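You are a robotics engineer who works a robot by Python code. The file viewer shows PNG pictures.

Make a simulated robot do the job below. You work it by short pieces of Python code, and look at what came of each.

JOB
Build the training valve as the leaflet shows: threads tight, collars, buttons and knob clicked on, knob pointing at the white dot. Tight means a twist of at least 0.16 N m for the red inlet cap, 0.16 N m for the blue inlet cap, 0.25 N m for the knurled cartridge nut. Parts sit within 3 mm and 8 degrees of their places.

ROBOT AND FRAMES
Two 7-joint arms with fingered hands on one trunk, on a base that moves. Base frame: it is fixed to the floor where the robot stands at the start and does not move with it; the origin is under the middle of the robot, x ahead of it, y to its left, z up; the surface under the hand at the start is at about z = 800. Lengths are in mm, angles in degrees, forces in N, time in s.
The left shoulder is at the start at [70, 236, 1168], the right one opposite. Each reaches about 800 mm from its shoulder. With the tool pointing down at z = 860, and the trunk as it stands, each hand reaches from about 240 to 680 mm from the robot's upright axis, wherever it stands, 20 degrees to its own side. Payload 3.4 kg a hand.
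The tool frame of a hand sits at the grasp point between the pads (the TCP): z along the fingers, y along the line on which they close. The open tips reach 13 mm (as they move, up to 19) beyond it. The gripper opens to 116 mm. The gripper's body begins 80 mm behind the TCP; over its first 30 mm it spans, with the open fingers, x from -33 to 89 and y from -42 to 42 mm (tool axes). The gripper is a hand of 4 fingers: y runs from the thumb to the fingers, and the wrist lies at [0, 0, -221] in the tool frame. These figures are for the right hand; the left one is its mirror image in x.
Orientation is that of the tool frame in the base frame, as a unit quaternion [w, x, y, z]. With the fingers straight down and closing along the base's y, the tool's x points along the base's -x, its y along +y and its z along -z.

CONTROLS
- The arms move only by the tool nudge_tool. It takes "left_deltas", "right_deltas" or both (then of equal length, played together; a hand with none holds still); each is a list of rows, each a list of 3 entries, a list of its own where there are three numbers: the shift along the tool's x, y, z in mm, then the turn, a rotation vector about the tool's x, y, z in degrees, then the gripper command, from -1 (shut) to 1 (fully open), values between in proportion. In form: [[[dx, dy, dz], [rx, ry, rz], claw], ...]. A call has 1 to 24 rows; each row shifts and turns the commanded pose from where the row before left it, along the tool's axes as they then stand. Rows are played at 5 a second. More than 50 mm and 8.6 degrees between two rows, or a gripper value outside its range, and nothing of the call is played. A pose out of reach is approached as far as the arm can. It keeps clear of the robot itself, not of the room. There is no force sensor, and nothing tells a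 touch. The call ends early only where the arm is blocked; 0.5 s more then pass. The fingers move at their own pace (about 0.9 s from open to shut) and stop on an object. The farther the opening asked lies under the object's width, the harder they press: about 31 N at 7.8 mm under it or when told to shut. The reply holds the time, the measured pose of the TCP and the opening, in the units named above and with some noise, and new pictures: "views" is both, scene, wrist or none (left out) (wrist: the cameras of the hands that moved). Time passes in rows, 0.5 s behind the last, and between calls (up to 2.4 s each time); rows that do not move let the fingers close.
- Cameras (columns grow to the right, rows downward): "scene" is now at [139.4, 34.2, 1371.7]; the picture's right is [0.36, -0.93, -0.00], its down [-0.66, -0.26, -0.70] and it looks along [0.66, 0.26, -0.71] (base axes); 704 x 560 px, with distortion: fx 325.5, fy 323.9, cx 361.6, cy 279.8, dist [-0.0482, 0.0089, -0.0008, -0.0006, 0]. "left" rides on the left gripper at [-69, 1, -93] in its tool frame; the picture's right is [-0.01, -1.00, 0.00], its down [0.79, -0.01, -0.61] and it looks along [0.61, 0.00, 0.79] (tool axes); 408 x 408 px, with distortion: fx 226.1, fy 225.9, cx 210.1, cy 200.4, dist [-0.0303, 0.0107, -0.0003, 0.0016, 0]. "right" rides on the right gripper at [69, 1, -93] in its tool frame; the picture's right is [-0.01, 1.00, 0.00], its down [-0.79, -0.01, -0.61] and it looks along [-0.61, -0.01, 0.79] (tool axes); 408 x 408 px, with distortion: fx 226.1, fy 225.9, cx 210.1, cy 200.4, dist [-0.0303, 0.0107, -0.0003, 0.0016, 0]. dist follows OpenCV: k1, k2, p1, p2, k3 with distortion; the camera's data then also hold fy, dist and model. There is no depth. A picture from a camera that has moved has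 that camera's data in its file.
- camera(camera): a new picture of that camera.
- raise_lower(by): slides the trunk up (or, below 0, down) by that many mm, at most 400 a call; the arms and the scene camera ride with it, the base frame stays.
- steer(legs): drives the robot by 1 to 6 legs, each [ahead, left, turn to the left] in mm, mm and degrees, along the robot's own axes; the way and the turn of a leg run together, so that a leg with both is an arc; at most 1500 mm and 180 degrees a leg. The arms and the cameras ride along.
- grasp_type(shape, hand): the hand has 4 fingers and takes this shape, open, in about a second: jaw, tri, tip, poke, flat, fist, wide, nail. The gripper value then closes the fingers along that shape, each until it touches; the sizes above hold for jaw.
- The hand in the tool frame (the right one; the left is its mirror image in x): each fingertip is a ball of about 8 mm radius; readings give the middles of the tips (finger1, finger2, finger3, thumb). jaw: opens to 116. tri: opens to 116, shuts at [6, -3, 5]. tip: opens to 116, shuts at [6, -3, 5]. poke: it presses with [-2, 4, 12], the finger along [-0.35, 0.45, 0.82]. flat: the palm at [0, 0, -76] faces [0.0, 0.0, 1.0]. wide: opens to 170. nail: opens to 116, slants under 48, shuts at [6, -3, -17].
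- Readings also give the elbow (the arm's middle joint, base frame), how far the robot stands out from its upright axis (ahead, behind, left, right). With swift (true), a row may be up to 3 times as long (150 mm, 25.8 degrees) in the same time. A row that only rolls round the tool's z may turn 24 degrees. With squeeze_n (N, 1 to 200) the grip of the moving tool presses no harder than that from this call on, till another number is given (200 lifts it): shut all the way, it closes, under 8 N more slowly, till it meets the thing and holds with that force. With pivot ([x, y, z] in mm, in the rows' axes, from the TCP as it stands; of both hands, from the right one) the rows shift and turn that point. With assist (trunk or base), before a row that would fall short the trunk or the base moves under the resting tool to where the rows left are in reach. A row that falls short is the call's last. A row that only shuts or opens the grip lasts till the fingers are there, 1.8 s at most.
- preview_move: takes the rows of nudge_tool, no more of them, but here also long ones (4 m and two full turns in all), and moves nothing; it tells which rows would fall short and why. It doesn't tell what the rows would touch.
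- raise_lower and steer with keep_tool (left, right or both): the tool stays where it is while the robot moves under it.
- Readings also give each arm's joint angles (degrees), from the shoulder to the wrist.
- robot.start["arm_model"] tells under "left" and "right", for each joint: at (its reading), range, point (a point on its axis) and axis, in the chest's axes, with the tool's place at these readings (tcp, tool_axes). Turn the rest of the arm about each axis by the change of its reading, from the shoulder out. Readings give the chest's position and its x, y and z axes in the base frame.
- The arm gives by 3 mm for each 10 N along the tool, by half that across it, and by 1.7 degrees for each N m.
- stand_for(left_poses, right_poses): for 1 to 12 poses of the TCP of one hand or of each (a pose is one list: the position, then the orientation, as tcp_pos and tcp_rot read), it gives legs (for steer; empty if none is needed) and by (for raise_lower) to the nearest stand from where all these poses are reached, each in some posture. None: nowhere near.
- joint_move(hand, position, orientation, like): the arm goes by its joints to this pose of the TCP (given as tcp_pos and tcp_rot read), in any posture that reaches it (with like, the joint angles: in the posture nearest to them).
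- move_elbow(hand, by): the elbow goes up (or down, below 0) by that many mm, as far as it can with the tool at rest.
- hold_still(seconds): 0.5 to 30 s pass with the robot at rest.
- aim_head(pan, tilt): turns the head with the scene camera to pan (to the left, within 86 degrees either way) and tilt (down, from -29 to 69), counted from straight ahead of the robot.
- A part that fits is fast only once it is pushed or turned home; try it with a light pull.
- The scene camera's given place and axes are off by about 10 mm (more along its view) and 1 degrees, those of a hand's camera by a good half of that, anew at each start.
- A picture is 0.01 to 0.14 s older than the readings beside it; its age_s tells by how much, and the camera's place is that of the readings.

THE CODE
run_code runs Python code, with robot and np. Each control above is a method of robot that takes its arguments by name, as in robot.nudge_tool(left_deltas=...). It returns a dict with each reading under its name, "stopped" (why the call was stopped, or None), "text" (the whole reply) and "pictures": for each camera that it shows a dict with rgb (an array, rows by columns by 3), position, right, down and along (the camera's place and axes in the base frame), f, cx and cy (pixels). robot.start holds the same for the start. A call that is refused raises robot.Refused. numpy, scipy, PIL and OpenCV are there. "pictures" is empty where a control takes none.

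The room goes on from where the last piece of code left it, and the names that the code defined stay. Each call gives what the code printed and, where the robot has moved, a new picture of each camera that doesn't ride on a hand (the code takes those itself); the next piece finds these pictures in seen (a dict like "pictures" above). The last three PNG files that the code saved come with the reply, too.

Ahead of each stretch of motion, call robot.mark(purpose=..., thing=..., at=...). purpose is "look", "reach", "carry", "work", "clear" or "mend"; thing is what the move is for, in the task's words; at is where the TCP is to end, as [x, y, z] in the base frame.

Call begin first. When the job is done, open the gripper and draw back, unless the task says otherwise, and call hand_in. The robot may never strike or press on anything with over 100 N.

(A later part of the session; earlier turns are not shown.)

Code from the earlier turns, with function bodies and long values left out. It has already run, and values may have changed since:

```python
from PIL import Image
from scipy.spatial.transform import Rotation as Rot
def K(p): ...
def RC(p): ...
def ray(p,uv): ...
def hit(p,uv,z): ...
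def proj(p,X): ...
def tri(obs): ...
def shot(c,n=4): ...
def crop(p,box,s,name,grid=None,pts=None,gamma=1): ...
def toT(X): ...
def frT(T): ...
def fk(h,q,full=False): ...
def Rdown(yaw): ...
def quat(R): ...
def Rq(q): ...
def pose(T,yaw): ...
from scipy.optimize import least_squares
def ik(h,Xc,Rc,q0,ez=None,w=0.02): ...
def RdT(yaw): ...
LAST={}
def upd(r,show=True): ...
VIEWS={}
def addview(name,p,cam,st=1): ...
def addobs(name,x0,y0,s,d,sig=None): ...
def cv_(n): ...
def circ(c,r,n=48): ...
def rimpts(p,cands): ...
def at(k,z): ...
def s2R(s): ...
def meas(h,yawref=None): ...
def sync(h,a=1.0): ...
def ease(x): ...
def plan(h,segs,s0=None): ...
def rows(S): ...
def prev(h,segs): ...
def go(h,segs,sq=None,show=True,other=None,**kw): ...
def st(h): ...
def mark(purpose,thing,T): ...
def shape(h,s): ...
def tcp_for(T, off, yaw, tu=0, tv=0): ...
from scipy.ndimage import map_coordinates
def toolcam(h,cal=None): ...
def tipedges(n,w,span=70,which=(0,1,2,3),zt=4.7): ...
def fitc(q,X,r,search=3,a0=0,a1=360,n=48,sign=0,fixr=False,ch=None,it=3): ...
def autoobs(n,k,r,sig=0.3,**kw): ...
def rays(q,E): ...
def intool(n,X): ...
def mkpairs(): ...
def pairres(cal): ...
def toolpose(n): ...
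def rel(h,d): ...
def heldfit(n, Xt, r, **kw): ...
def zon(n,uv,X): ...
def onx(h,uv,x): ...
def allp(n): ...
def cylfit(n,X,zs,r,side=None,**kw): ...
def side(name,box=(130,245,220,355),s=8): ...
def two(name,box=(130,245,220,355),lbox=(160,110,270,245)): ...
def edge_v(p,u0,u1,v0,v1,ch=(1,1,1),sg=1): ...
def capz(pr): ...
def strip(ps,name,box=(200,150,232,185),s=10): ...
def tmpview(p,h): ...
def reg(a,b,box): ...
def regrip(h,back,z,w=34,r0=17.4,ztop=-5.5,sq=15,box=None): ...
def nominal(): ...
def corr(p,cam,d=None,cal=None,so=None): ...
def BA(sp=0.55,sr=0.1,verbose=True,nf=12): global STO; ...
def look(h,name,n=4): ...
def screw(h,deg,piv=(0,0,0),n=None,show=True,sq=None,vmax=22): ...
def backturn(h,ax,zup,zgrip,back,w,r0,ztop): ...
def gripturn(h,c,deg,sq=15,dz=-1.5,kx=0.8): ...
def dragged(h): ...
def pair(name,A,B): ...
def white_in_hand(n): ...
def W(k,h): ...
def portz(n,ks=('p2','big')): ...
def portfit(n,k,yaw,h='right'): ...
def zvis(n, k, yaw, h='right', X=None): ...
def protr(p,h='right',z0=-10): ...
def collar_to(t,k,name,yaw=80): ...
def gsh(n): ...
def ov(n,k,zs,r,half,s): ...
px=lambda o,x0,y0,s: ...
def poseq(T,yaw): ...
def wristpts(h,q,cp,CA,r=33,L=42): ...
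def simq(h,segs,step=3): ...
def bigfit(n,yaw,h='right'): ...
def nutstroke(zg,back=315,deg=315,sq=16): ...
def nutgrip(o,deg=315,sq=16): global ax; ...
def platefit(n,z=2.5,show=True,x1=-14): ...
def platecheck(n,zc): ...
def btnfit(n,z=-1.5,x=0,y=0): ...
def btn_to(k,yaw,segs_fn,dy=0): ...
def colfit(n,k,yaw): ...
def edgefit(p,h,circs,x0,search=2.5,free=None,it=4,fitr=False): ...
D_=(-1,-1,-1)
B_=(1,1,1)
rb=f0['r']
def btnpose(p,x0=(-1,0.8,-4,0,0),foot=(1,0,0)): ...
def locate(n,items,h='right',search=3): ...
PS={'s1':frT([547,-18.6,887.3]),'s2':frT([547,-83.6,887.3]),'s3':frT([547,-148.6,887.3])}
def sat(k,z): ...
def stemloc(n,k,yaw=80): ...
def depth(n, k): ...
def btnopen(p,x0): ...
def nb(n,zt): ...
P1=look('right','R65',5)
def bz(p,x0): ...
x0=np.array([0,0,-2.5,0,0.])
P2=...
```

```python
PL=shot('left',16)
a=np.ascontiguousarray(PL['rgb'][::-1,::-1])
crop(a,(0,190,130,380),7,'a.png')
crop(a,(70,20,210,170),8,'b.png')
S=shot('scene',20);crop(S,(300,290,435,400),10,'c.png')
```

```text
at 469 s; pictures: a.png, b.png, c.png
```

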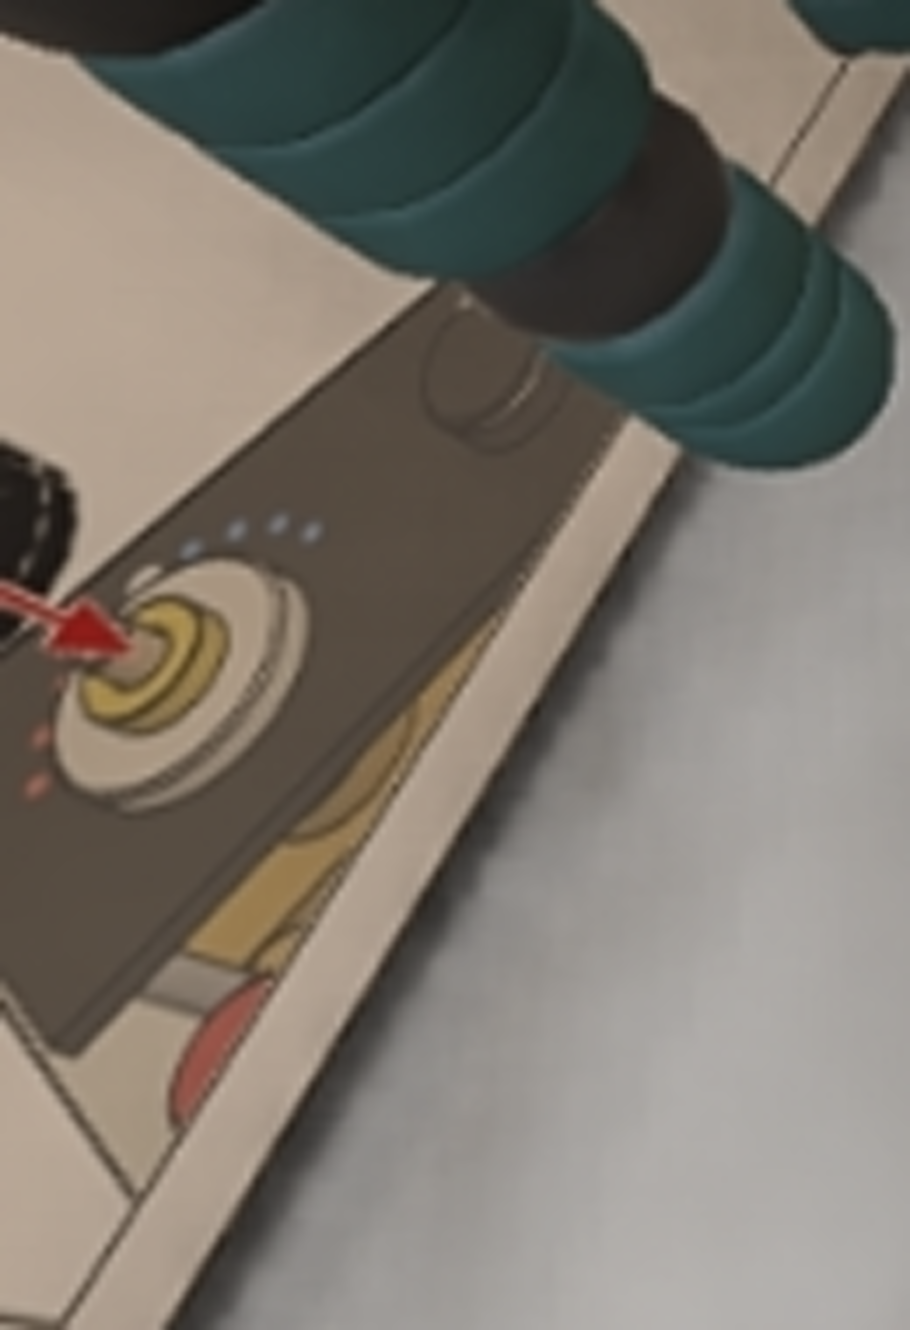

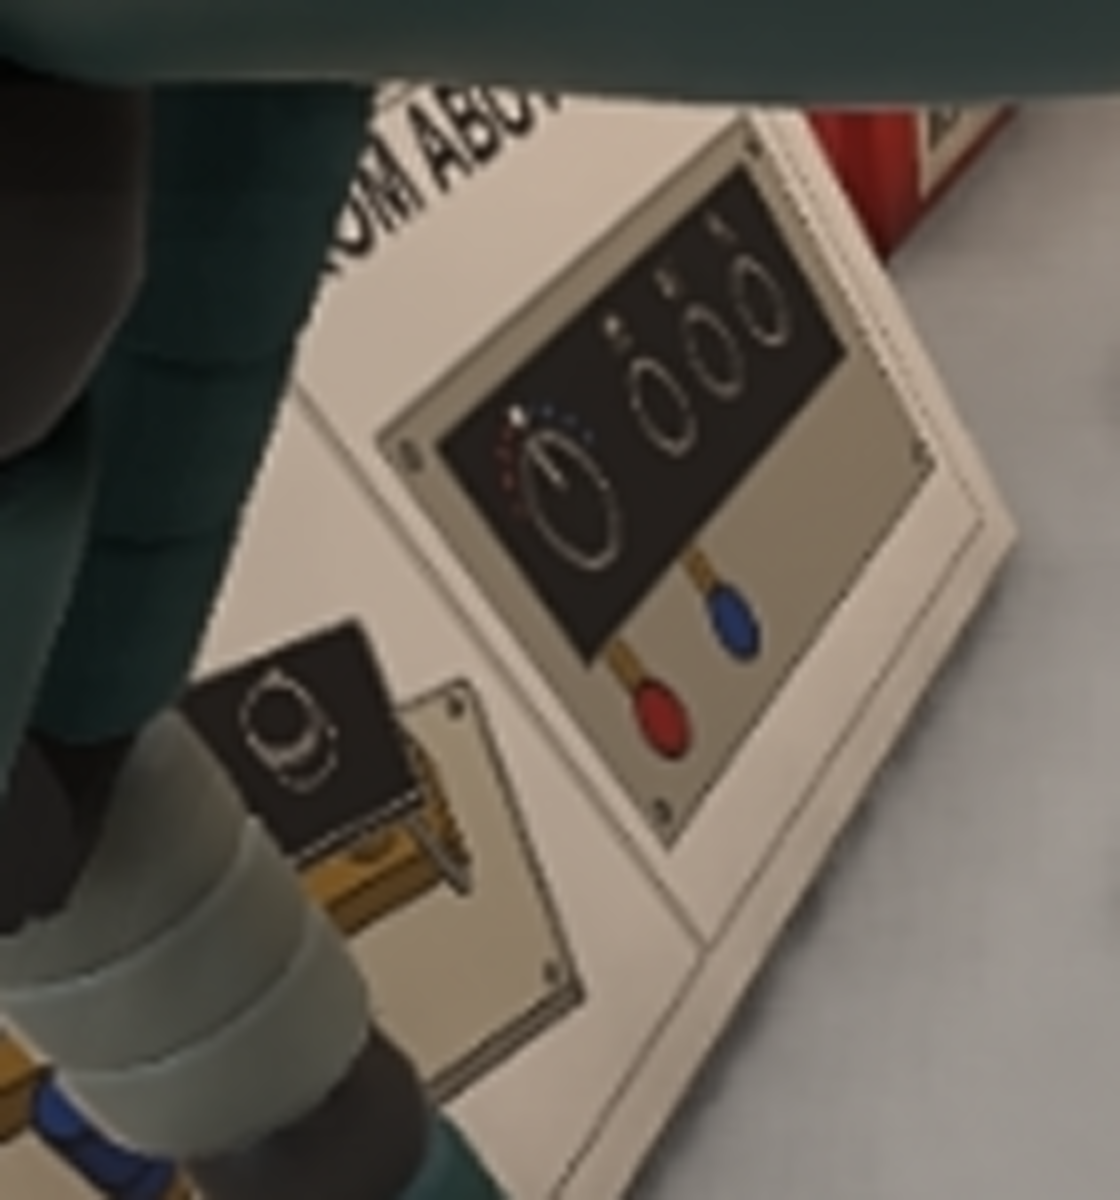

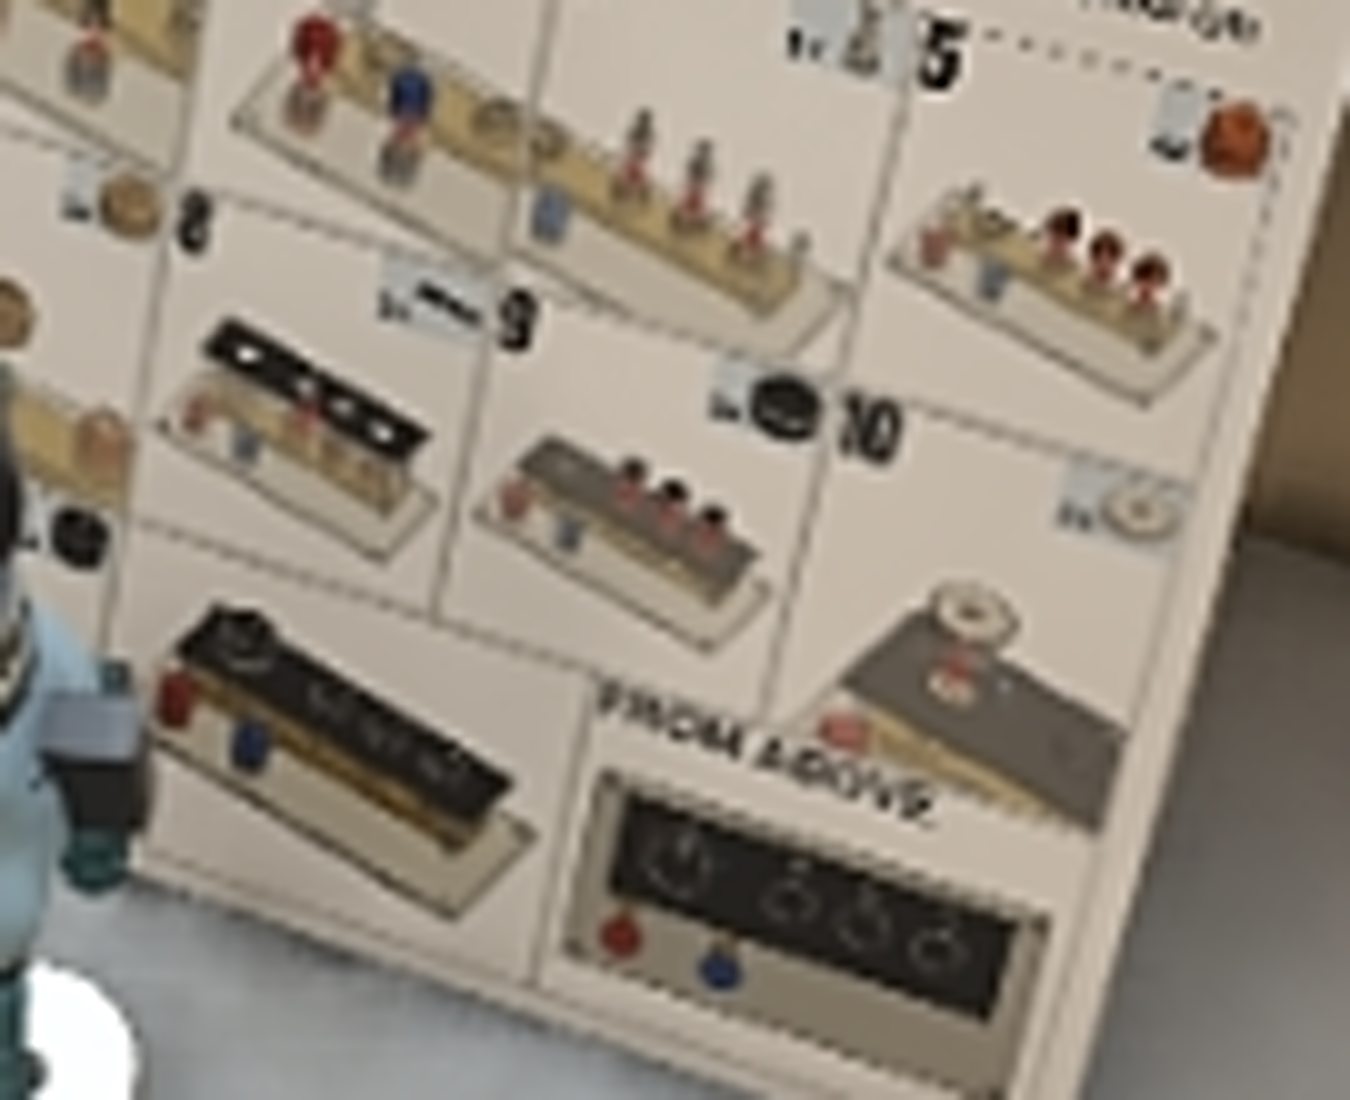

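```python
mark('mend','black button',[546.3,-148.3,895])
go('right',[dict(z=905,n=2),dict(z=893.3,n=4),dict(w=36,n=1),dict(z=895.5,n=1),dict(n=1)],sq=18)
PA=look('right','R67',12);fa=btnopen(PA,[0,0,-1.5,0,0]);print(depth('R67','s2'),depth('R67','s1'))
print('R56');btnopen(VIEWS['R56']['p'],[0,0,-1.5,0,0]);print(depth('R56','s2'),depth('R56','s1'))
Image.fromarray(np.hstack([crop(p_,(150,125,290,330),5,None,grid=10,gamma=.5) for p_ in (VIEWS['R56']['p'],PA)])).save('a.png')
```

```text
right t=472.4 at [547.0, -148.43, 896.6, 80.1, 0.21, -0.14] err [0.7, -0.13, 1.1, 0.1, 0.21, -0.14] w 36.5 q [48.7, 32.3, -95.5, 116.1, -134.1, 82.0, 98.4] el [517.0, -450.0, 1177.0] chest z 1343.2
   tips [[19.3, 25.9, 5.5], [-19.4, 25.7, 4.7], [-19.3, -25.7, 4.5], [18.5, -25.4, 5.3]]
pose [0.61, 0.54, -2.53, 0.71, 0.2] sd [0.13, 0.05, 0.19, 0.36, 0.3] res 0.25
[224.9 264.1] [235.7 309.4]
R56
pose [0.86, -0.13, -1.55, 0.72, -0.34] sd [0.13, 0.04, 0.19, 0.34, 0.28] res 0.20
[223.8 262.4] [235.  308.3]
at 472 s; pictures: scene, a.png
```

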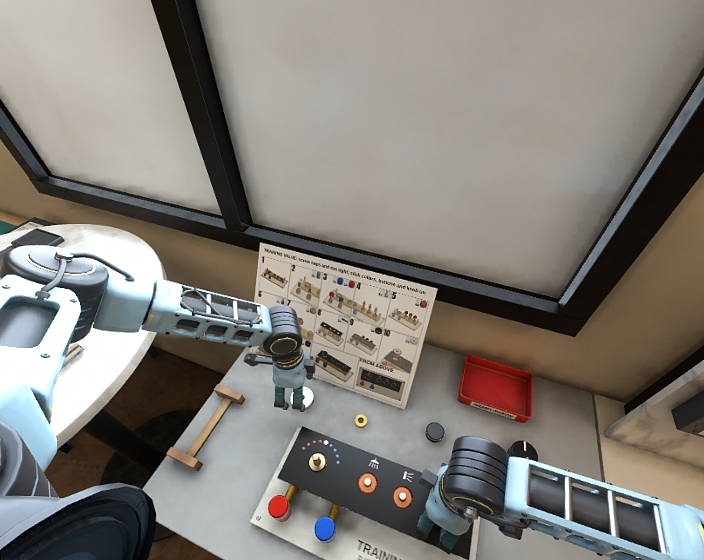

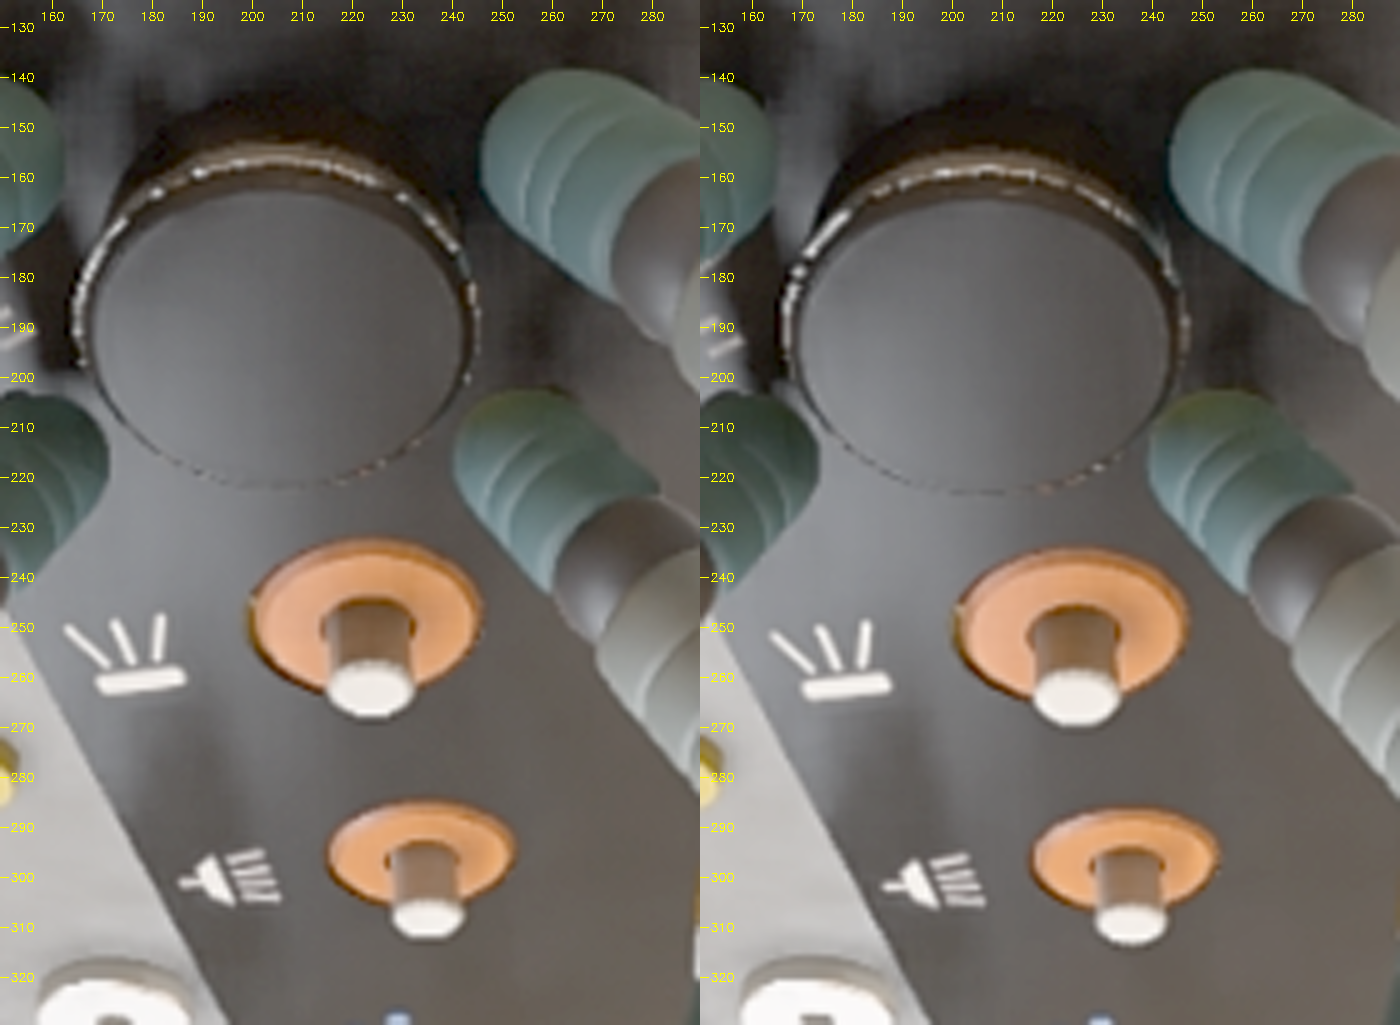

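```python
mark('work','black button',[546.3,-148.8,895])
p=rel('right',[0.5,0.4,-2.2])
go('right',[dict(p=p,n=1),dict(w=0,n=1),dict(n=1),dict(z=883,n=5),dict(n=1)],sq=18)
P1=look('right','R68',5);f=btnpose(P1,[0,0,-2,0,0],foot=(1,1,1));print(depth('R68','s2'))
go('right',[dict(z=890.5,n=2),dict(w=36,n=1),dict(u=546.3,v=-148.3,z=895.5,n=2),dict(n=1)])
PB=look('right','R69',12);fb=btnopen(PB,[0,0,-1.5,0,0]);print(depth('R69','s2'),depth('R69','s1'))
Image.fromarray(np.hstack([crop(p_,(150,125,290,330),5,None,grid=10,gamma=.5) for p_ in (PA,PB)])).save('a.png')
```

```text
right t=475.1 at [546.32, -148.81, 894.3, 79.93, 0.37, -0.19] err [0.5, -0.08, 11.3, -0.07, 0.37, -0.19] w 20.1 q [48.4, 32.3, -95.4, 115.4, -134.2, 81.5, 97.9] el [514.0, -447.0, 1176.0] chest z 1343.0
   tips [[19.1, 13.7, 2.6], [-18.5, 16.0, 3.1], [-19.4, -15.6, 2.6], [20.0, -13.7, 2.8]]
pose [-0.27, -0.47, -2.27, -0.3, 0.25] sd [0.12, 0.08, 0.19, 0.61, 0.25] res 0.12 foot [-0.2 -0.4 14.2]
[223.1 265.7]
right t=477.1 at [548.5, -148.16, 897.6, 80.1, 0.11, -0.2] err [2.2, 0.14, 2.1, 0.1, 0.11, -0.2] w 36.0 q [48.6, 32.3, -95.2, 116.1, -134.1, 82.2, 98.3] el [518.0, -448.0, 1177.0] chest z 1342.3
   tips [[18.7, 25.9, 5.2], [-19.2, 25.8, 4.7], [-19.1, -26.0, 4.7], [17.6, -26.9, 4.2]]
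pose [-0.11, 0.91, 1.08, 2.44, 0.19] sd [0.16, 0.06, 0.26, 0.37, 0.41] res 0.36
Traceback (most recent call last):
  File "code182", line 6, in <module>
    PB=look('right','R69',12);fb=btnopen(PB,[0,0,-1.5,0,0]);print(depth('R69','s2'),depth('R69','s1'))
                                                                                    ~~~~~^^^^^^^^^^^^
  File "code170", line 3, in depth
    o=fitc(n,PS[k],5.7,search=6,sign=-1);return o['uv']
  File "code17", line 19, in fitc
    D=rays(q,E);Hh=q['position']+D*((X[2]-q['position'][2])/D[:,2])[:,None]
  File "code18", line 3, in rays
    nn=cv2.undistortPoints(np.array(E,float).reshape(-1,1,2),K(q),np.array(q['dist'],float)).reshape(-1,2);d=np.c_[nn,np.ones(len(nn))]@RC(q).T;return d/np.linalg.norm(d,axis=1)[:,None]
       ~~~~~~~~~~~~~~~~~~~^^^^^^^^^^^^^^^^^^^^^^^^^^^^^^^^^^^^^^^^^^^^^^^^^^^^^^^^^^^^^^^^^^
cv2.error: OpenCV(4.12.0) /io/opencv/modules/calib3d/src/undistort.dispatch.cpp:347: error: (-215:Assertion failed) CV_IS_MAT(_src) && CV_IS_MAT(_dst) && (_src->rows == 1 || _src->cols == 1) && (_dst->rows == 1 || _dst->cols == 1) && _src->cols + _src->rows - 1 == _dst->rows + _dst->cols - 1 && (CV_MAT_TYPE(_src->type) == CV_32FC2 || CV_MAT_TYPE(_src->type) == CV_64FC2) && (CV_MAT_TYPE(_dst->type) == CV_32FC2 || CV_MAT_TYPE(_dst->type) == CV_64FC2) in function 'cvUndistortPointsInternal'
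at 477 s; pictures: scene
```

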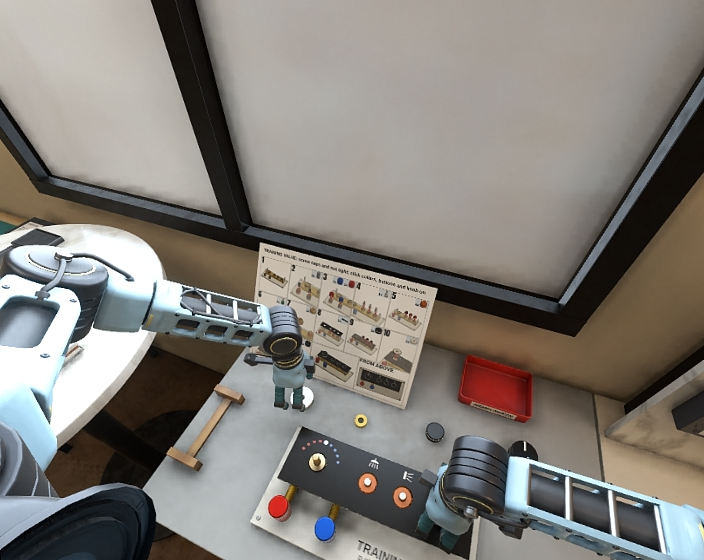

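```python
fb=btnopen(PB,[0,0.8,1,0,0])
def stempx(p,uv):
    a=p['rgb'].astype(float).min(2);x,y=int(uv[0]),int(uv[1]);w=np.clip(a[y-14:y+15,x-16:x+17]-170,0,40);Y,X=np.mgrid[y-14:y+15,x-16:x+17];return np.round([(w*X).sum()/w.sum(),(w*Y).sum()/w.sum()],2)
for n in ('R56','R67','R69'): print(n,stempx(VIEWS[n]['p'],(224,263)),stempx(VIEWS[n]['p'],(235,307)))
Image.fromarray(np.hstack([crop(p_,(150,125,290,330),5,None,grid=10,gamma=.5,pts=m) for p_,m in ((PA,fa['M']),(PB,fb['M']))])).save('a.png')
```

```text
pose [0.45, 1.01, -0.13, -0.06, -0.43] sd [0.14, 0.04, 0.2, 0.35, 0.33] res 0.25
R56 [223.6 263.3] [234.9 308.7]
R67 [224.6 264.7] [235.5 309.7]
R69 [225.1 263.3] [235.9 308.2]
at 477 s; pictures: a.png
```

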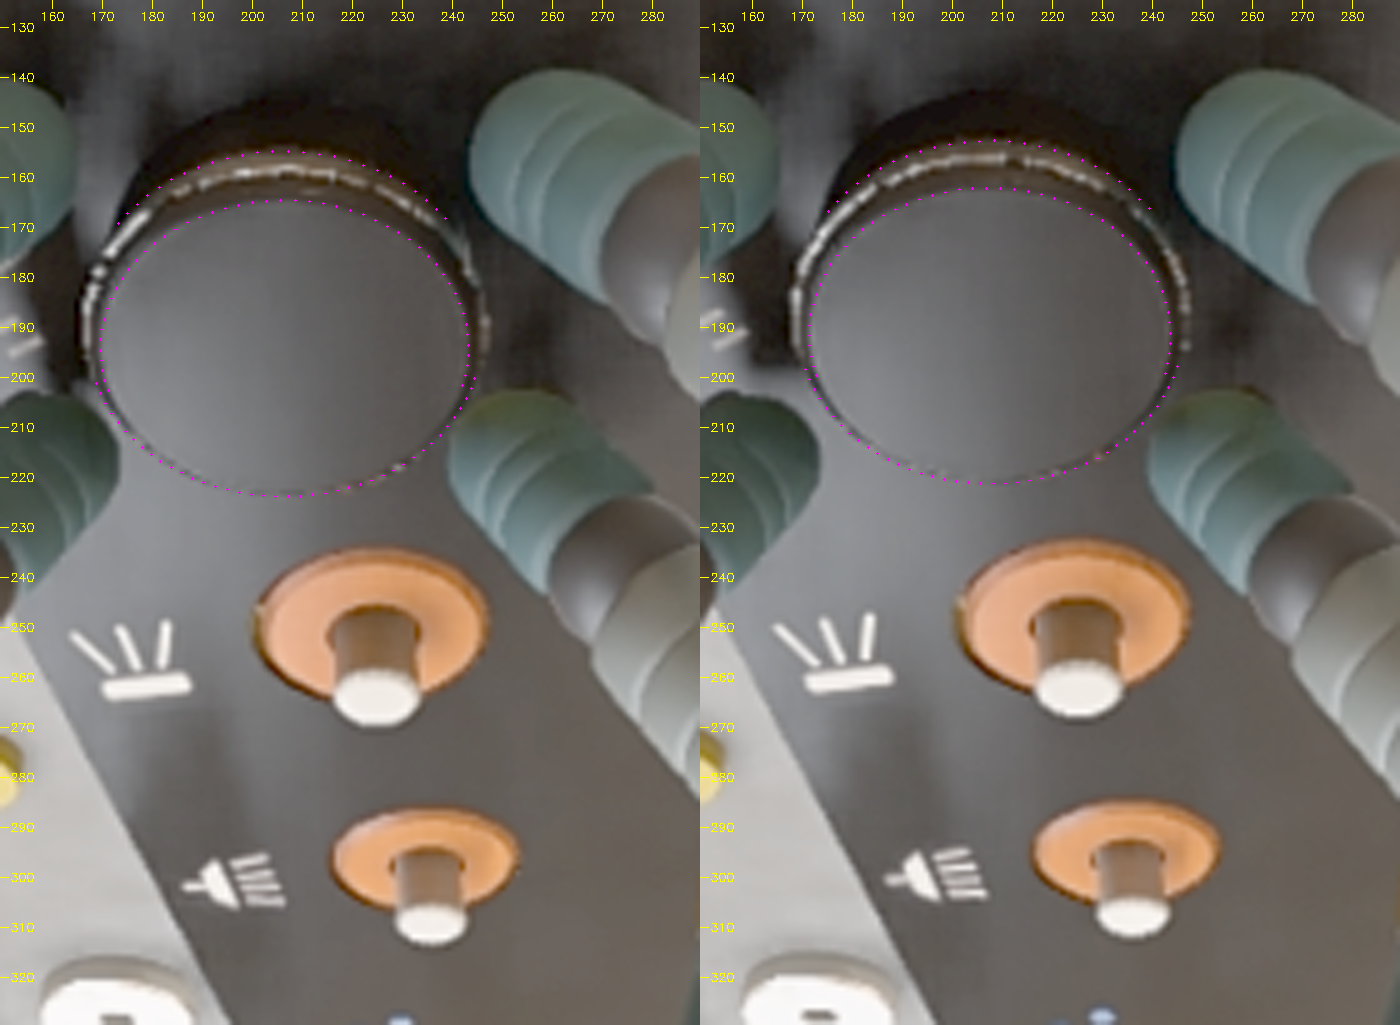

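```python
b2=W('btn2','right');print(b2)
mark('reach','black button',[b2[0],b2[1],850])
go('right',[dict(z=920,n=4),dict(u=b2[0]-1,v=b2[1],w=44,n=9,ov=1),dict(z=850,n=7,ov=3)])
P=look('right','R70',5)
X=intool('R70',at('btn2',816.4));f=btnopen(P,[*X,0,0]);print(X)
c=[(rb[0],0,[(-100,100)],D_),(rb[1],1.5,[(100,260)],B_),(rb[2],5,[(-50,50)],D_),(rb[3],16.5,[(-50,50)],B_)]
f=edgefit(P,'right',c,f['x']*[1,1,1,0,0],search=3,free=[0,1,2]);print(f['x'],f['sd'],f['res'])
crop(P,(0,0,408,408),2,'a.png',grid=20,gamma=.7,pts=f['M'])
```

```text
[ 664.4 -190.4  815.8]
right t=480.8 at [665.46, -188.72, 851.3, 80.1, 0.16, -0.04] err [2.02, 1.68, 1.3, 0.1, 0.16, -0.04] w 42.9 q [51.4, 30.7, -90.8, 91.1, -125.1, 71.1, 76.3] el [525.0, -440.0, 1186.0] chest z 1342.2
   tips [[19.0, 30.0, 4.9], [-18.4, 29.4, 4.9], [-18.7, -29.6, 4.9], [17.9, -29.9, 5.0]]
pose [0.69, 0.99, 35.02, -0.28, 0.13] sd [0.13, 0.04, 0.29, 0.39, 0.42] res 0.10
[ 2.4  0.8 34.9]
[ 0.6  1.  35.1 -0.   0. ] [0.1 0.  0.2] 0.10556833432409099
at 481 s; pictures: scene, a.png
```

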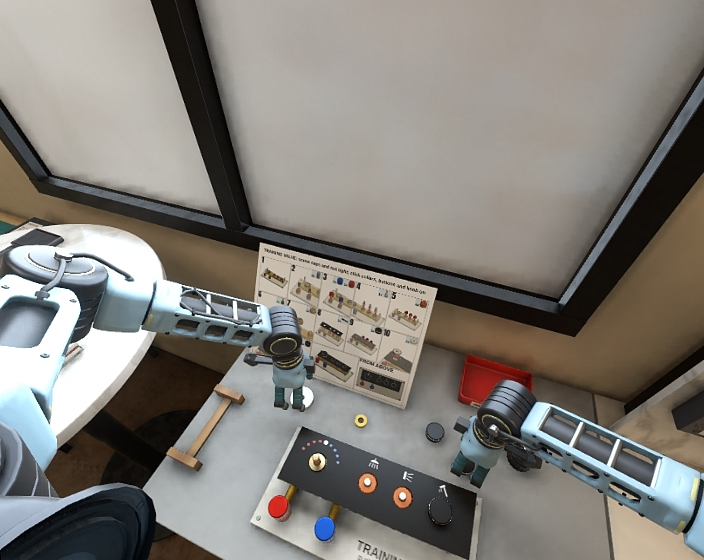

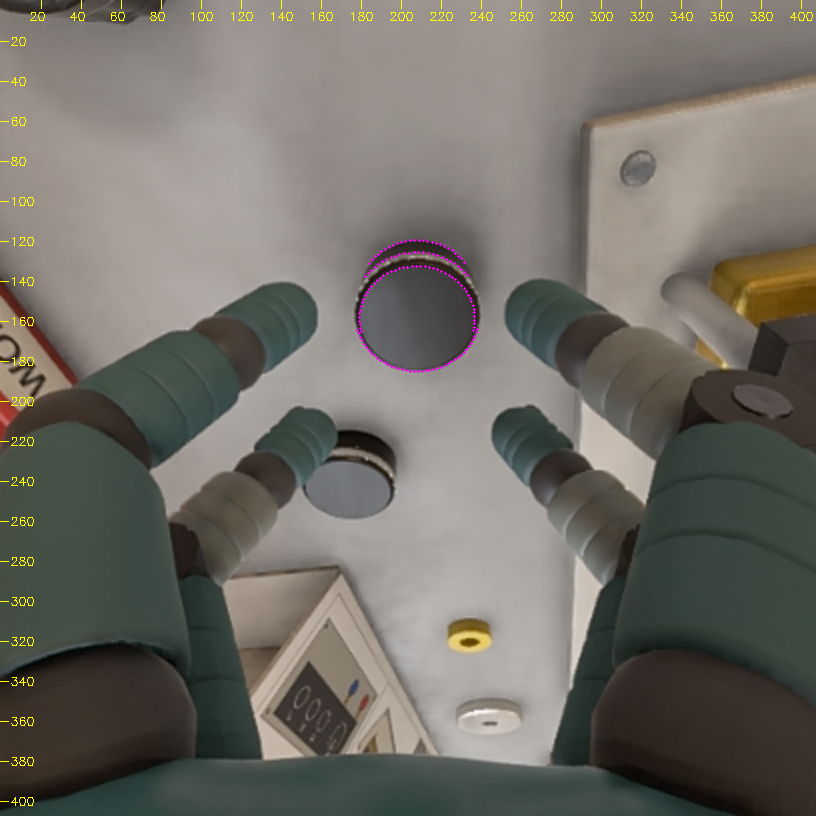

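```python
p=rel('right',[0.6,0.8,34.3]);print(p)
mark('reach','black button',p)
go('right',[dict(u=p[0],v=p[1],yaw=90,w=35,n=3),dict(z=p[2],n=6,ov=2)])
P=look('right','R71',5)
cB=[(rb[0],0,[(-100,100)],D_),(rb[1],1.5,[(100,260)],B_),(rb[2],5,[(-50,50)],D_),(rb[3],16.5,[(-50,50)],B_)]
f=edgefit(P,'right',cB,[0,0,0.7,0,0],search=4,free=[0,1,2],it=5);print(f['x'],f['sd'],f['res'])
crop(P,(0,100,408,300),3,'a.png',grid=20,gamma=.7,pts=f['M'])
```

```text
[ 662.5 -190.9  815.7]
right t=482.5 at [664.33, -191.61, 818.7, 89.84, 0.09, 0.06] err [1.79, -0.76, 3.0, -0.16, 0.09, 0.06] w 34.4 q [49.8, 27.9, -93.3, 84.4, -125.6, 66.3, 65.0] el [526.0, -429.0, 1177.0] chest z 1342.2
   tips [[19.0, 26.2, 4.7], [-19.3, 24.6, 5.3], [-19.1, -25.1, 5.8], [18.0, -26.0, 4.6]]
[-0.9 -0.1  0.8  0.   0. ] [0.1 0.  0.1] 0.20003660594689948
at 482 s; pictures: scene, a.png
```

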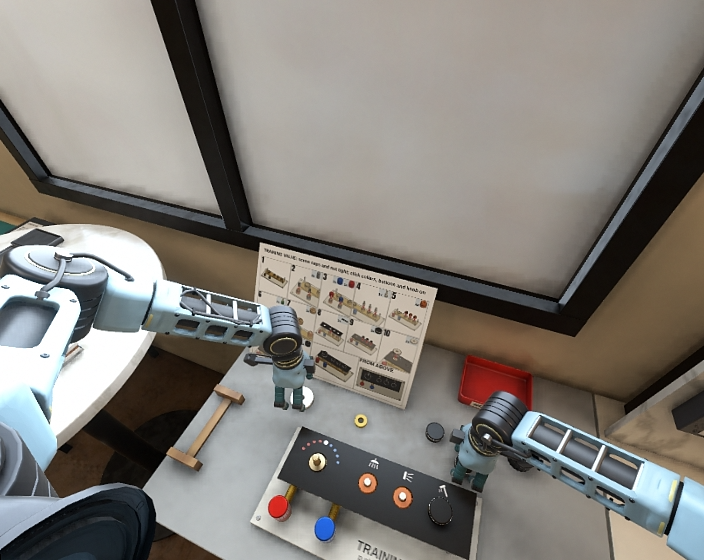

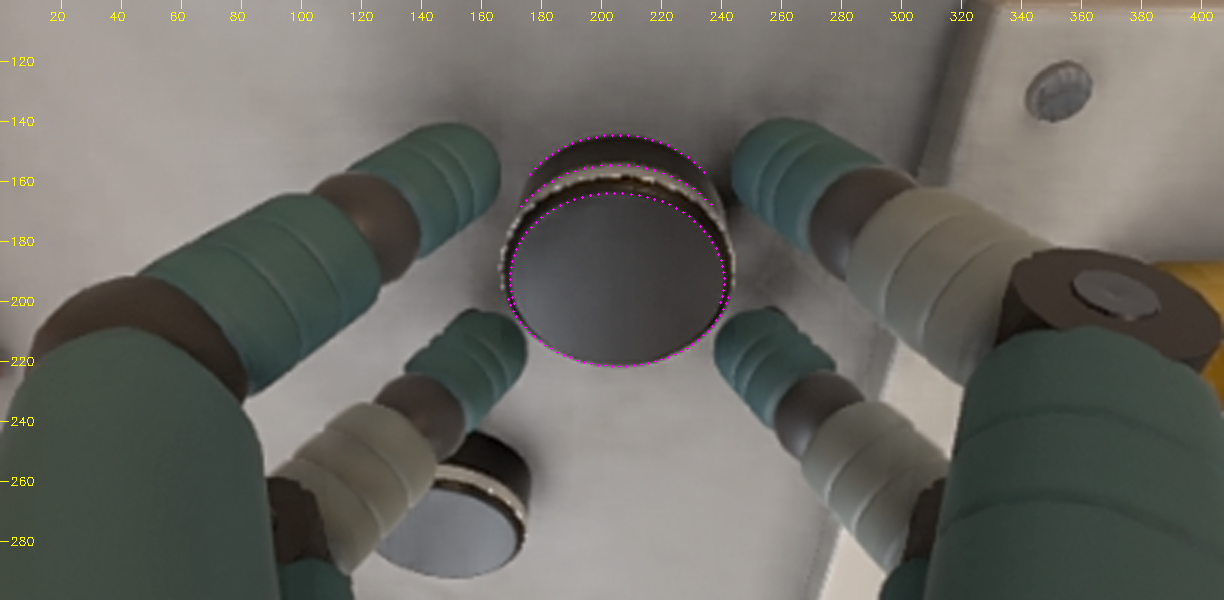

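```python
def btn_to(k,dxy,yaw=80):
    go('right',[dict(p=rel('right',[*dxy,0]),n=1),dict(w=0,n=1),dict(n=2)],sq=17,show=False)
    P=shot('right',3);f=btnpose(P,[0,0,0.3,0,0],foot=(1,1,1));assert np.abs(f['x'][:2]).max()<2.5
    T=toT(PS[k]);p=tcp_for([T[0]-1.0,T[1],899],f['foot'],yaw)
    mark('carry','black button',p)
    go('right',[dict(z=918,n=9),dict(u=p[0],v=p[1],yaw=yaw,n=10,ov=2),dict(z=912,n=3,ov=2)])
    return f
f=btn_to('s2',(-0.8,0))
P=look('right','R72',6);f=btnpose(P,f['x']);E=stemloc('R72','s2')
crop(P,(150,115,290,300),6,'a.png',grid=10,gamma=.6,pts=np.r_[E,f['M']])
```

```text
pose [0.0, 0.14, -0.9, 0.22, -0.5] sd [0.12, 0.09, 0.19, 0.79, 0.27] res 0.18 foot [-0.1  0.1 15.6]
right t=488.2 at [546.44, -84.22, 913.8, 79.93, 0.2, 0.11] err [0.39, -0.47, 1.8, -0.07, 0.2, 0.11] w 18.3 q [49.7, 19.4, -94.1, 109.6, -131.9, 87.0, 102.5] el [535.0, -391.0, 1171.0] chest z 1343.9
   tips [[19.1, 16.8, 3.5], [-19.1, 14.6, 3.8], [-18.6, -15.1, 3.6], [19.4, -15.8, 3.6]]
pose [0.15, -0.27, -1.0, -1.43, -0.68] sd [0.13, 0.09, 0.21, 0.84, 0.26] res 0.20 foot [-0.   0.1 15.5]
collar [-1.4 -0.3 27.2] 0.06
s1 [-3.2 -0.1 27.2] 5.86 0.16
model [ 0.3  0.1 27.1]
at 488 s; pictures: scene, a.png
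```

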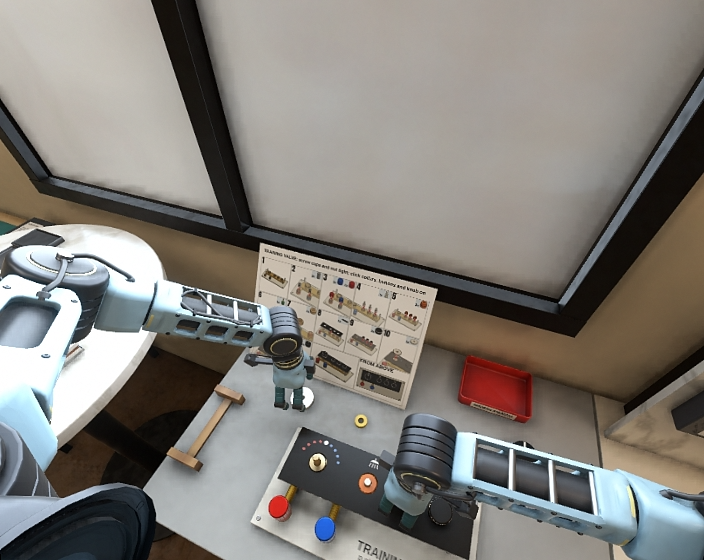

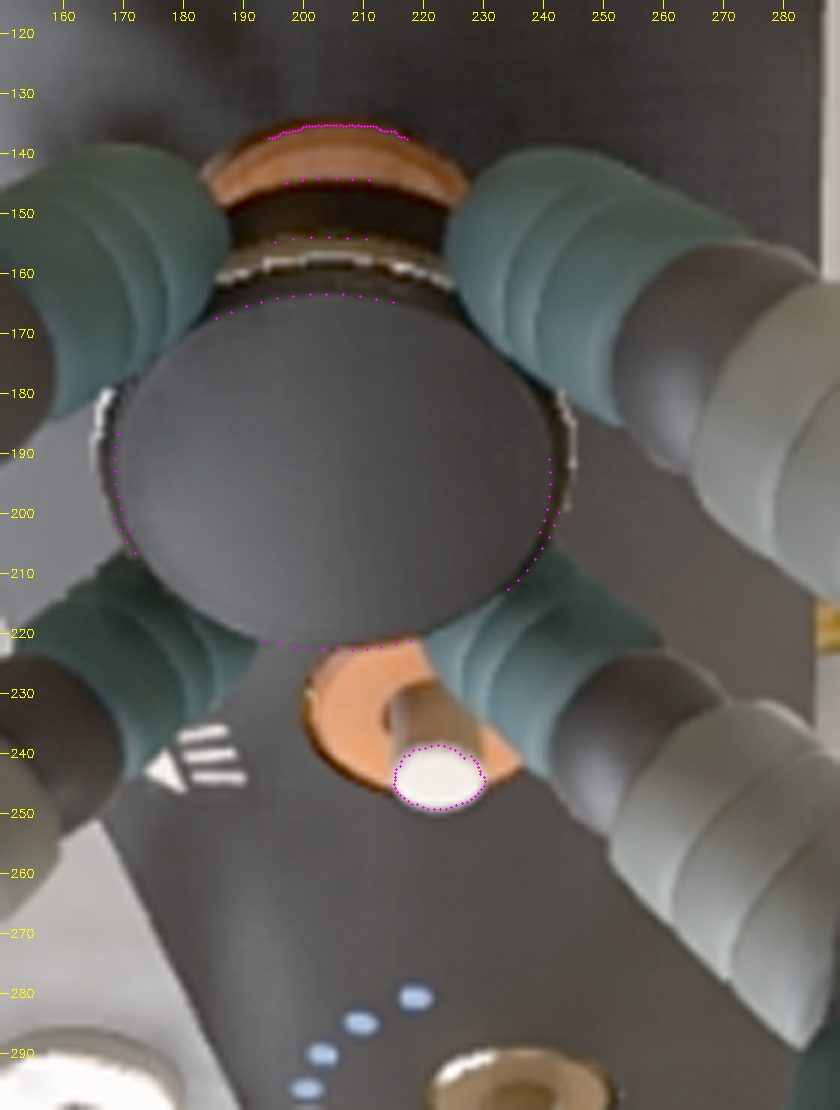

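```python
def btn_on(dxy,name):
    p=rel('right',[*dxy,0]);mark('work','black button',[p[0],p[1],895])
    go('right',[dict(u=p[0],v=p[1],n=2),dict(z=896,n=5,ov=1)])
    P0=look('right',name+'a',5);f0=btnpose(P0,[0,0,-1,0,0],foot=(1,1,1))
    top=meas('right')[2]-f0['x'][2];print('top',top);assert top<901,'did not go on'
    go('right',[dict(z=883.5,n=4),dict(n=1)])
    P1=look('right',name+'b',8);f1=btnpose(P1,[0,0,-2.3,0,0],foot=(1,1,1));print('top',meas('right')[2]-f1['x'][2])
    go('right',[dict(z=891,n=2),dict(w=36,n=1),dict(z=895.5,n=2),dict(n=1)])
    P2=look('right',name+'c',10);f2=btnopen(P2,[0,0,-0.5,0,0]);f2=btnopen(P2,f2['x']);print('top',meas('right')[2]-f2['x'][2])
    Image.fromarray(np.hstack([crop(p_,(150,125,290,330),4,None,grid=10,gamma=.55,pts=f_['M']) for p_,f_ in ((P0,f0),(P1,f1),(P2,f2))])).save('a.png')
    return f0,f1,f2
ff=btn_on((-1.5,-0.5),'R73')
for n in ('R73a','R73b','R73c','R68','R69','R67'): print(n,stempx(VIEWS[n]['p'],(224,263)))
```

```text
right t=490.1 at [547.92, -81.79, 898.2, 79.93, 0.2, 0.11] err [1.12, 0.57, 2.2, -0.07, 0.2, 0.11] w 18.4 q [48.6, 18.4, -95.0, 106.6, -133.1, 85.0, 101.6] el [530.0, -385.0, 1164.0] chest z 1343.9
   tips [[19.1, 16.8, 3.5], [-19.1, 14.6, 3.8], [-18.6, -15.1, 3.6], [19.4, -15.8, 3.6]]
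pose [-0.0, -0.15, -0.8, -0.55, 0.3] sd [0.14, 0.1, 0.22, 0.88, 0.34] res 0.23 foot [ 0.1  0.  15.7]
top 899.0009891451123
right t=491.4 at [548.56, -82.9, 891.7, 80.1, 0.41, -0.03] err [1.76, -0.54, 8.2, 0.1, 0.41, -0.03] w 19.8 q [48.1, 18.3, -95.4, 105.3, -133.6, 83.9, 100.9] el [530.0, -383.0, 1162.0] chest z 1343.5
   tips [[19.0, 16.2, 3.7], [-18.7, 13.7, 3.5], [-18.9, -13.9, 2.7], [19.3, -13.4, 3.4]]
pose [0.47, -0.12, -4.18, -1.77, 0.22] sd [0.14, 0.08, 0.22, 0.76, 0.31] res 0.26 foot [ 0.5  0.4 12.3]
top 895.8810533806092
right t=493.6 at [548.78, -82.34, 896.0, 79.93, 0.16, -0.04] err [1.98, 0.02, 0.5, -0.07, 0.16, -0.04] w 35.2 q [48.5, 18.5, -94.9, 106.3, -133.2, 84.8, 101.4] el [529.0, -387.0, 1167.0] chest z 1344.3
   tips [[19.5, 26.7, 5.4], [-19.1, 26.1, 5.6], [-19.7, -26.0, 3.9], [18.9, -26.1, 4.4]]
pose [1.74, 1.62, 0.11, 0.96, 0.38] sd [0.14, 0.05, 0.22, 0.41, 0.34] res 0.29
pose [1.7, 1.59, 0.35, -0.72, 0.69] sd [0.14, 0.05, 0.24, 0.48, 0.3] res 0.30
top 895.6498953130634
R73a [224.2 259.5]
R73b [224.  268.2]
R73c [226.2 261.4]
R68 [222.8 266.4]
R69 [225.1 263.3]
R67 [224.6 264.7]
at 494 s; pictures: scene, a.png
```

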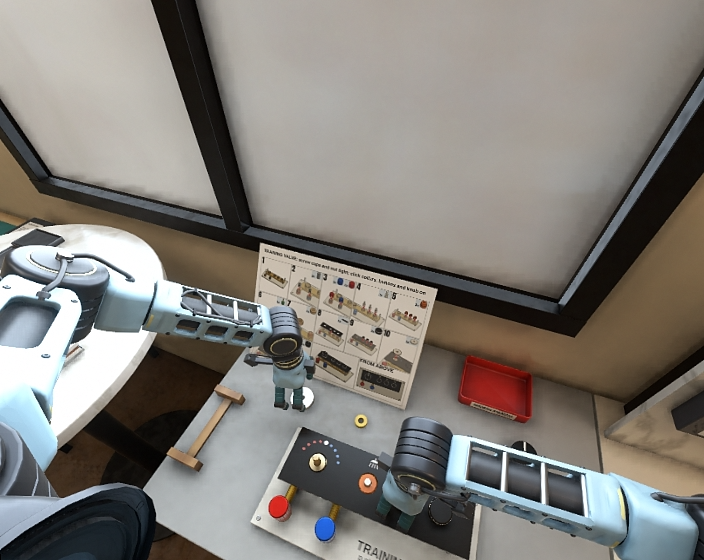

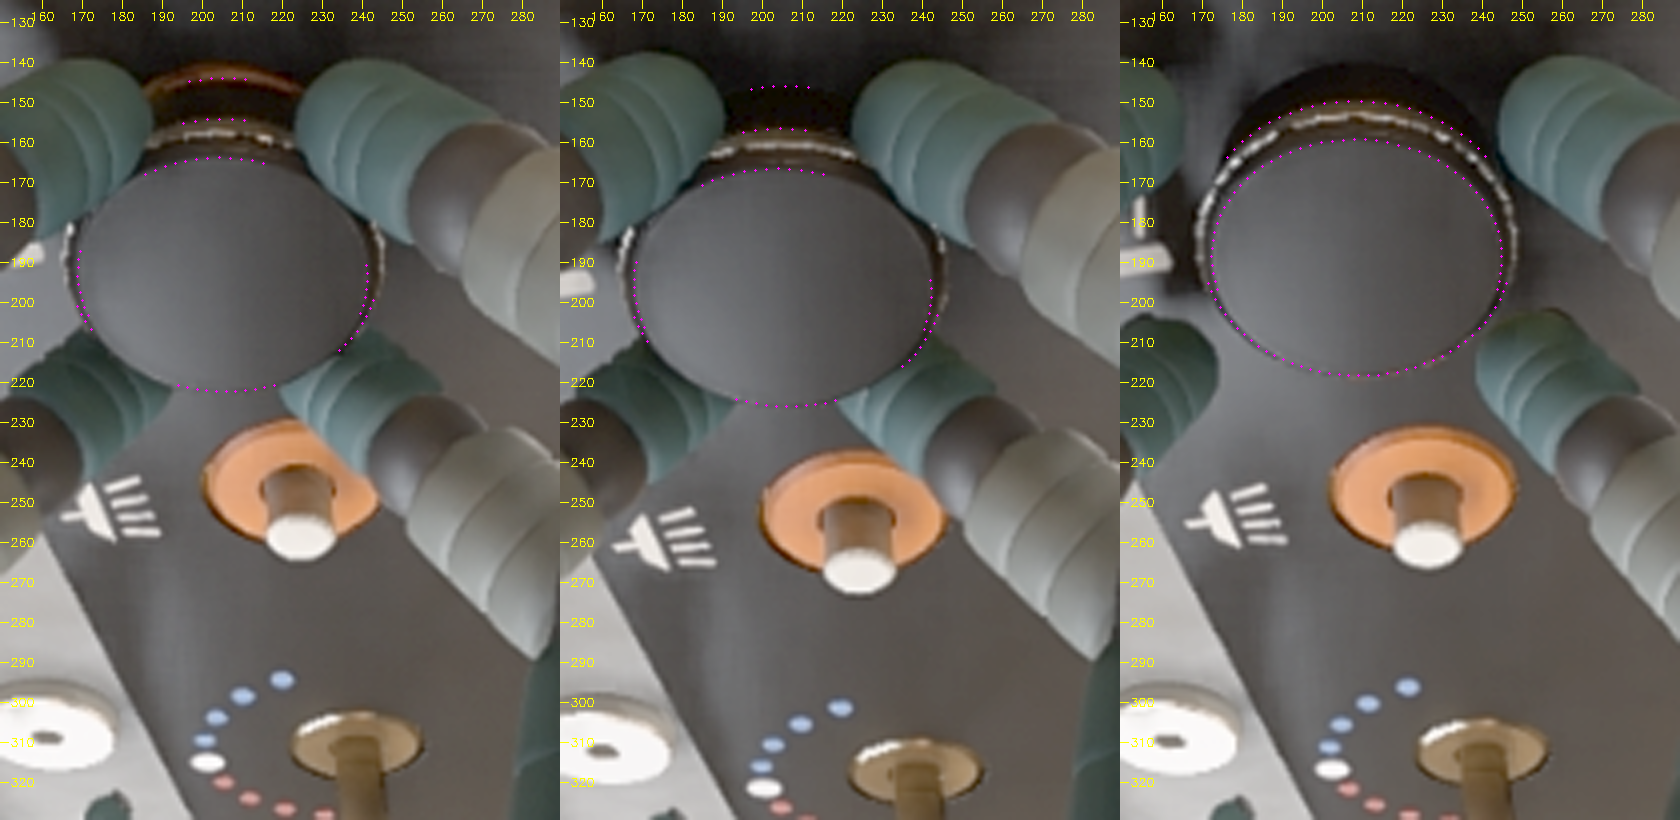

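```python
def track(A,B,box,init):
    x0,y0,x1,y1=box;a=A['rgb'].astype(np.float32).mean(2);b=B['rgb'].astype(np.float32).mean(2);T_=a[y0:y1,x0:x1]
    Y,X=np.mgrid[y0:y1,x0:x1];cx,cy=(x0+x1-1)/2,(y0+y1-1)/2
    def f(p):
        w=map_coordinates(b,[Y+p[1]+p[2]*(Y-cy),X+p[0]+p[2]*(X-cx)],order=1);return (w*p[3]+p[4]-T_).ravel()
    best=min(((np.std(f([init[0]+i,init[1]+j,0,1,0])),i,j) for i in range(-4,5) for j in range(-4,5)))
    s=least_squares(f,[init[0]+best[1]+.1,init[1]+best[2]+.1,0,1,0],x_scale=[1,1,.05,.1,10],loss='soft_l1',f_scale=6)
    return np.array([cx,cy]),np.array([cx,cy])+s.x[:2]
def rise(nA,nB,xA,zpl,boxes,init,circs,h='right'):
    A,B=VIEWS[nA]['p'],VIEWS[nB]['p'];t=toolcam(h);X=[];U=[]
    for bx,dz in boxes:
        a,b=track(A,B,bx,init);D=rays(t,a[None])[0];X.append(t['position']+D*(zpl+dz-t['position'][2])/D[2]);U.append(b)
    X=np.array(X);U=np.array(U);tr=lambda p,X:Rot.from_rotvec(np.radians(p[3:])).apply(X)+p[:3]
    s=least_squares(lambda p:np.r_[(proj(t,tr(p,X))-U).ravel()/.1,p[3:]/.15],np.zeros(6))
    fa=edgefit(A,h,circs,xA,search=2,free=[1,2]);xp=tr(s.x,fa['x'][:3]);fb=edgefit(B,h,circs,[*xp,0,0],search=2.5,free=[1,2])
    print(nA,nB,'hand shift',np.round(s.x,2).tolist(),'res',np.abs(s.fun[:-3]).max().round(1),'RISE %.2f'%(xp[2]-fb['x'][2]),'dy %.2f'%(fb['x'][1]-xp[1]))
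cC=[(rb[0],0,[(-24,16),(80,105),(-105,-75)],D_),(rb[2],5,[(-12,10)],D_)]
Image.fromarray(np.hstack([crop(VIEWS[n]['p'],(110,150,290,335),4,None,grid=10,gamma=.7) for n in ('R68','R73b')])).save('a.png')
bx3=[((165,246,192,268),0),((203,238,244,252),0),((184,293,209,310),0),((214,288,255,299),0)]
bx2=[((163,250,192,270),0),((203,238,244,252),0),((196,297,225,325),0)]
rise('R68','R69',[-.2,-.4,-2.3,0,0],17.2,bx3+[((146,191,159,200),0)],(2,-3),cC)
rise('R68','R67',[-.2,-.4,-2.3,0,0],17.2,bx3+[((146,191,159,200),0)],(2,-2),cC)
rise('R68','R56',[-.2,-.4,-2.3,0,0],17.2,bx3+[((146,191,159,200),0)],(1,-3),cC)
rise('R73b','R73c',[.3,-.1,-4,0,0],15.5,bx2+[((146,191,160,201),0)],(2,-6),cC)
```

```text
R68 R69 hand shift [5.58, 1.14, -2.0, -0.5, 0.45, -0.14] res 11.9 RISE -0.99 dy -0.27
R68 R67 hand shift [5.13, 0.44, -3.3, -0.66, 0.47, -0.23] res 16.1 RISE -0.67 dy -0.20
R68 R56 hand shift [6.06, -0.17, -2.48, -0.22, 0.33, -0.28] res 15.2 RISE 0.26 dy -0.32
R73b R73c hand shift [1.18, 1.5, 4.48, -0.11, -0.07, -0.15] res 2.0 RISE 0.12 dy 0.05
at 494 s; pictures: a.png
```

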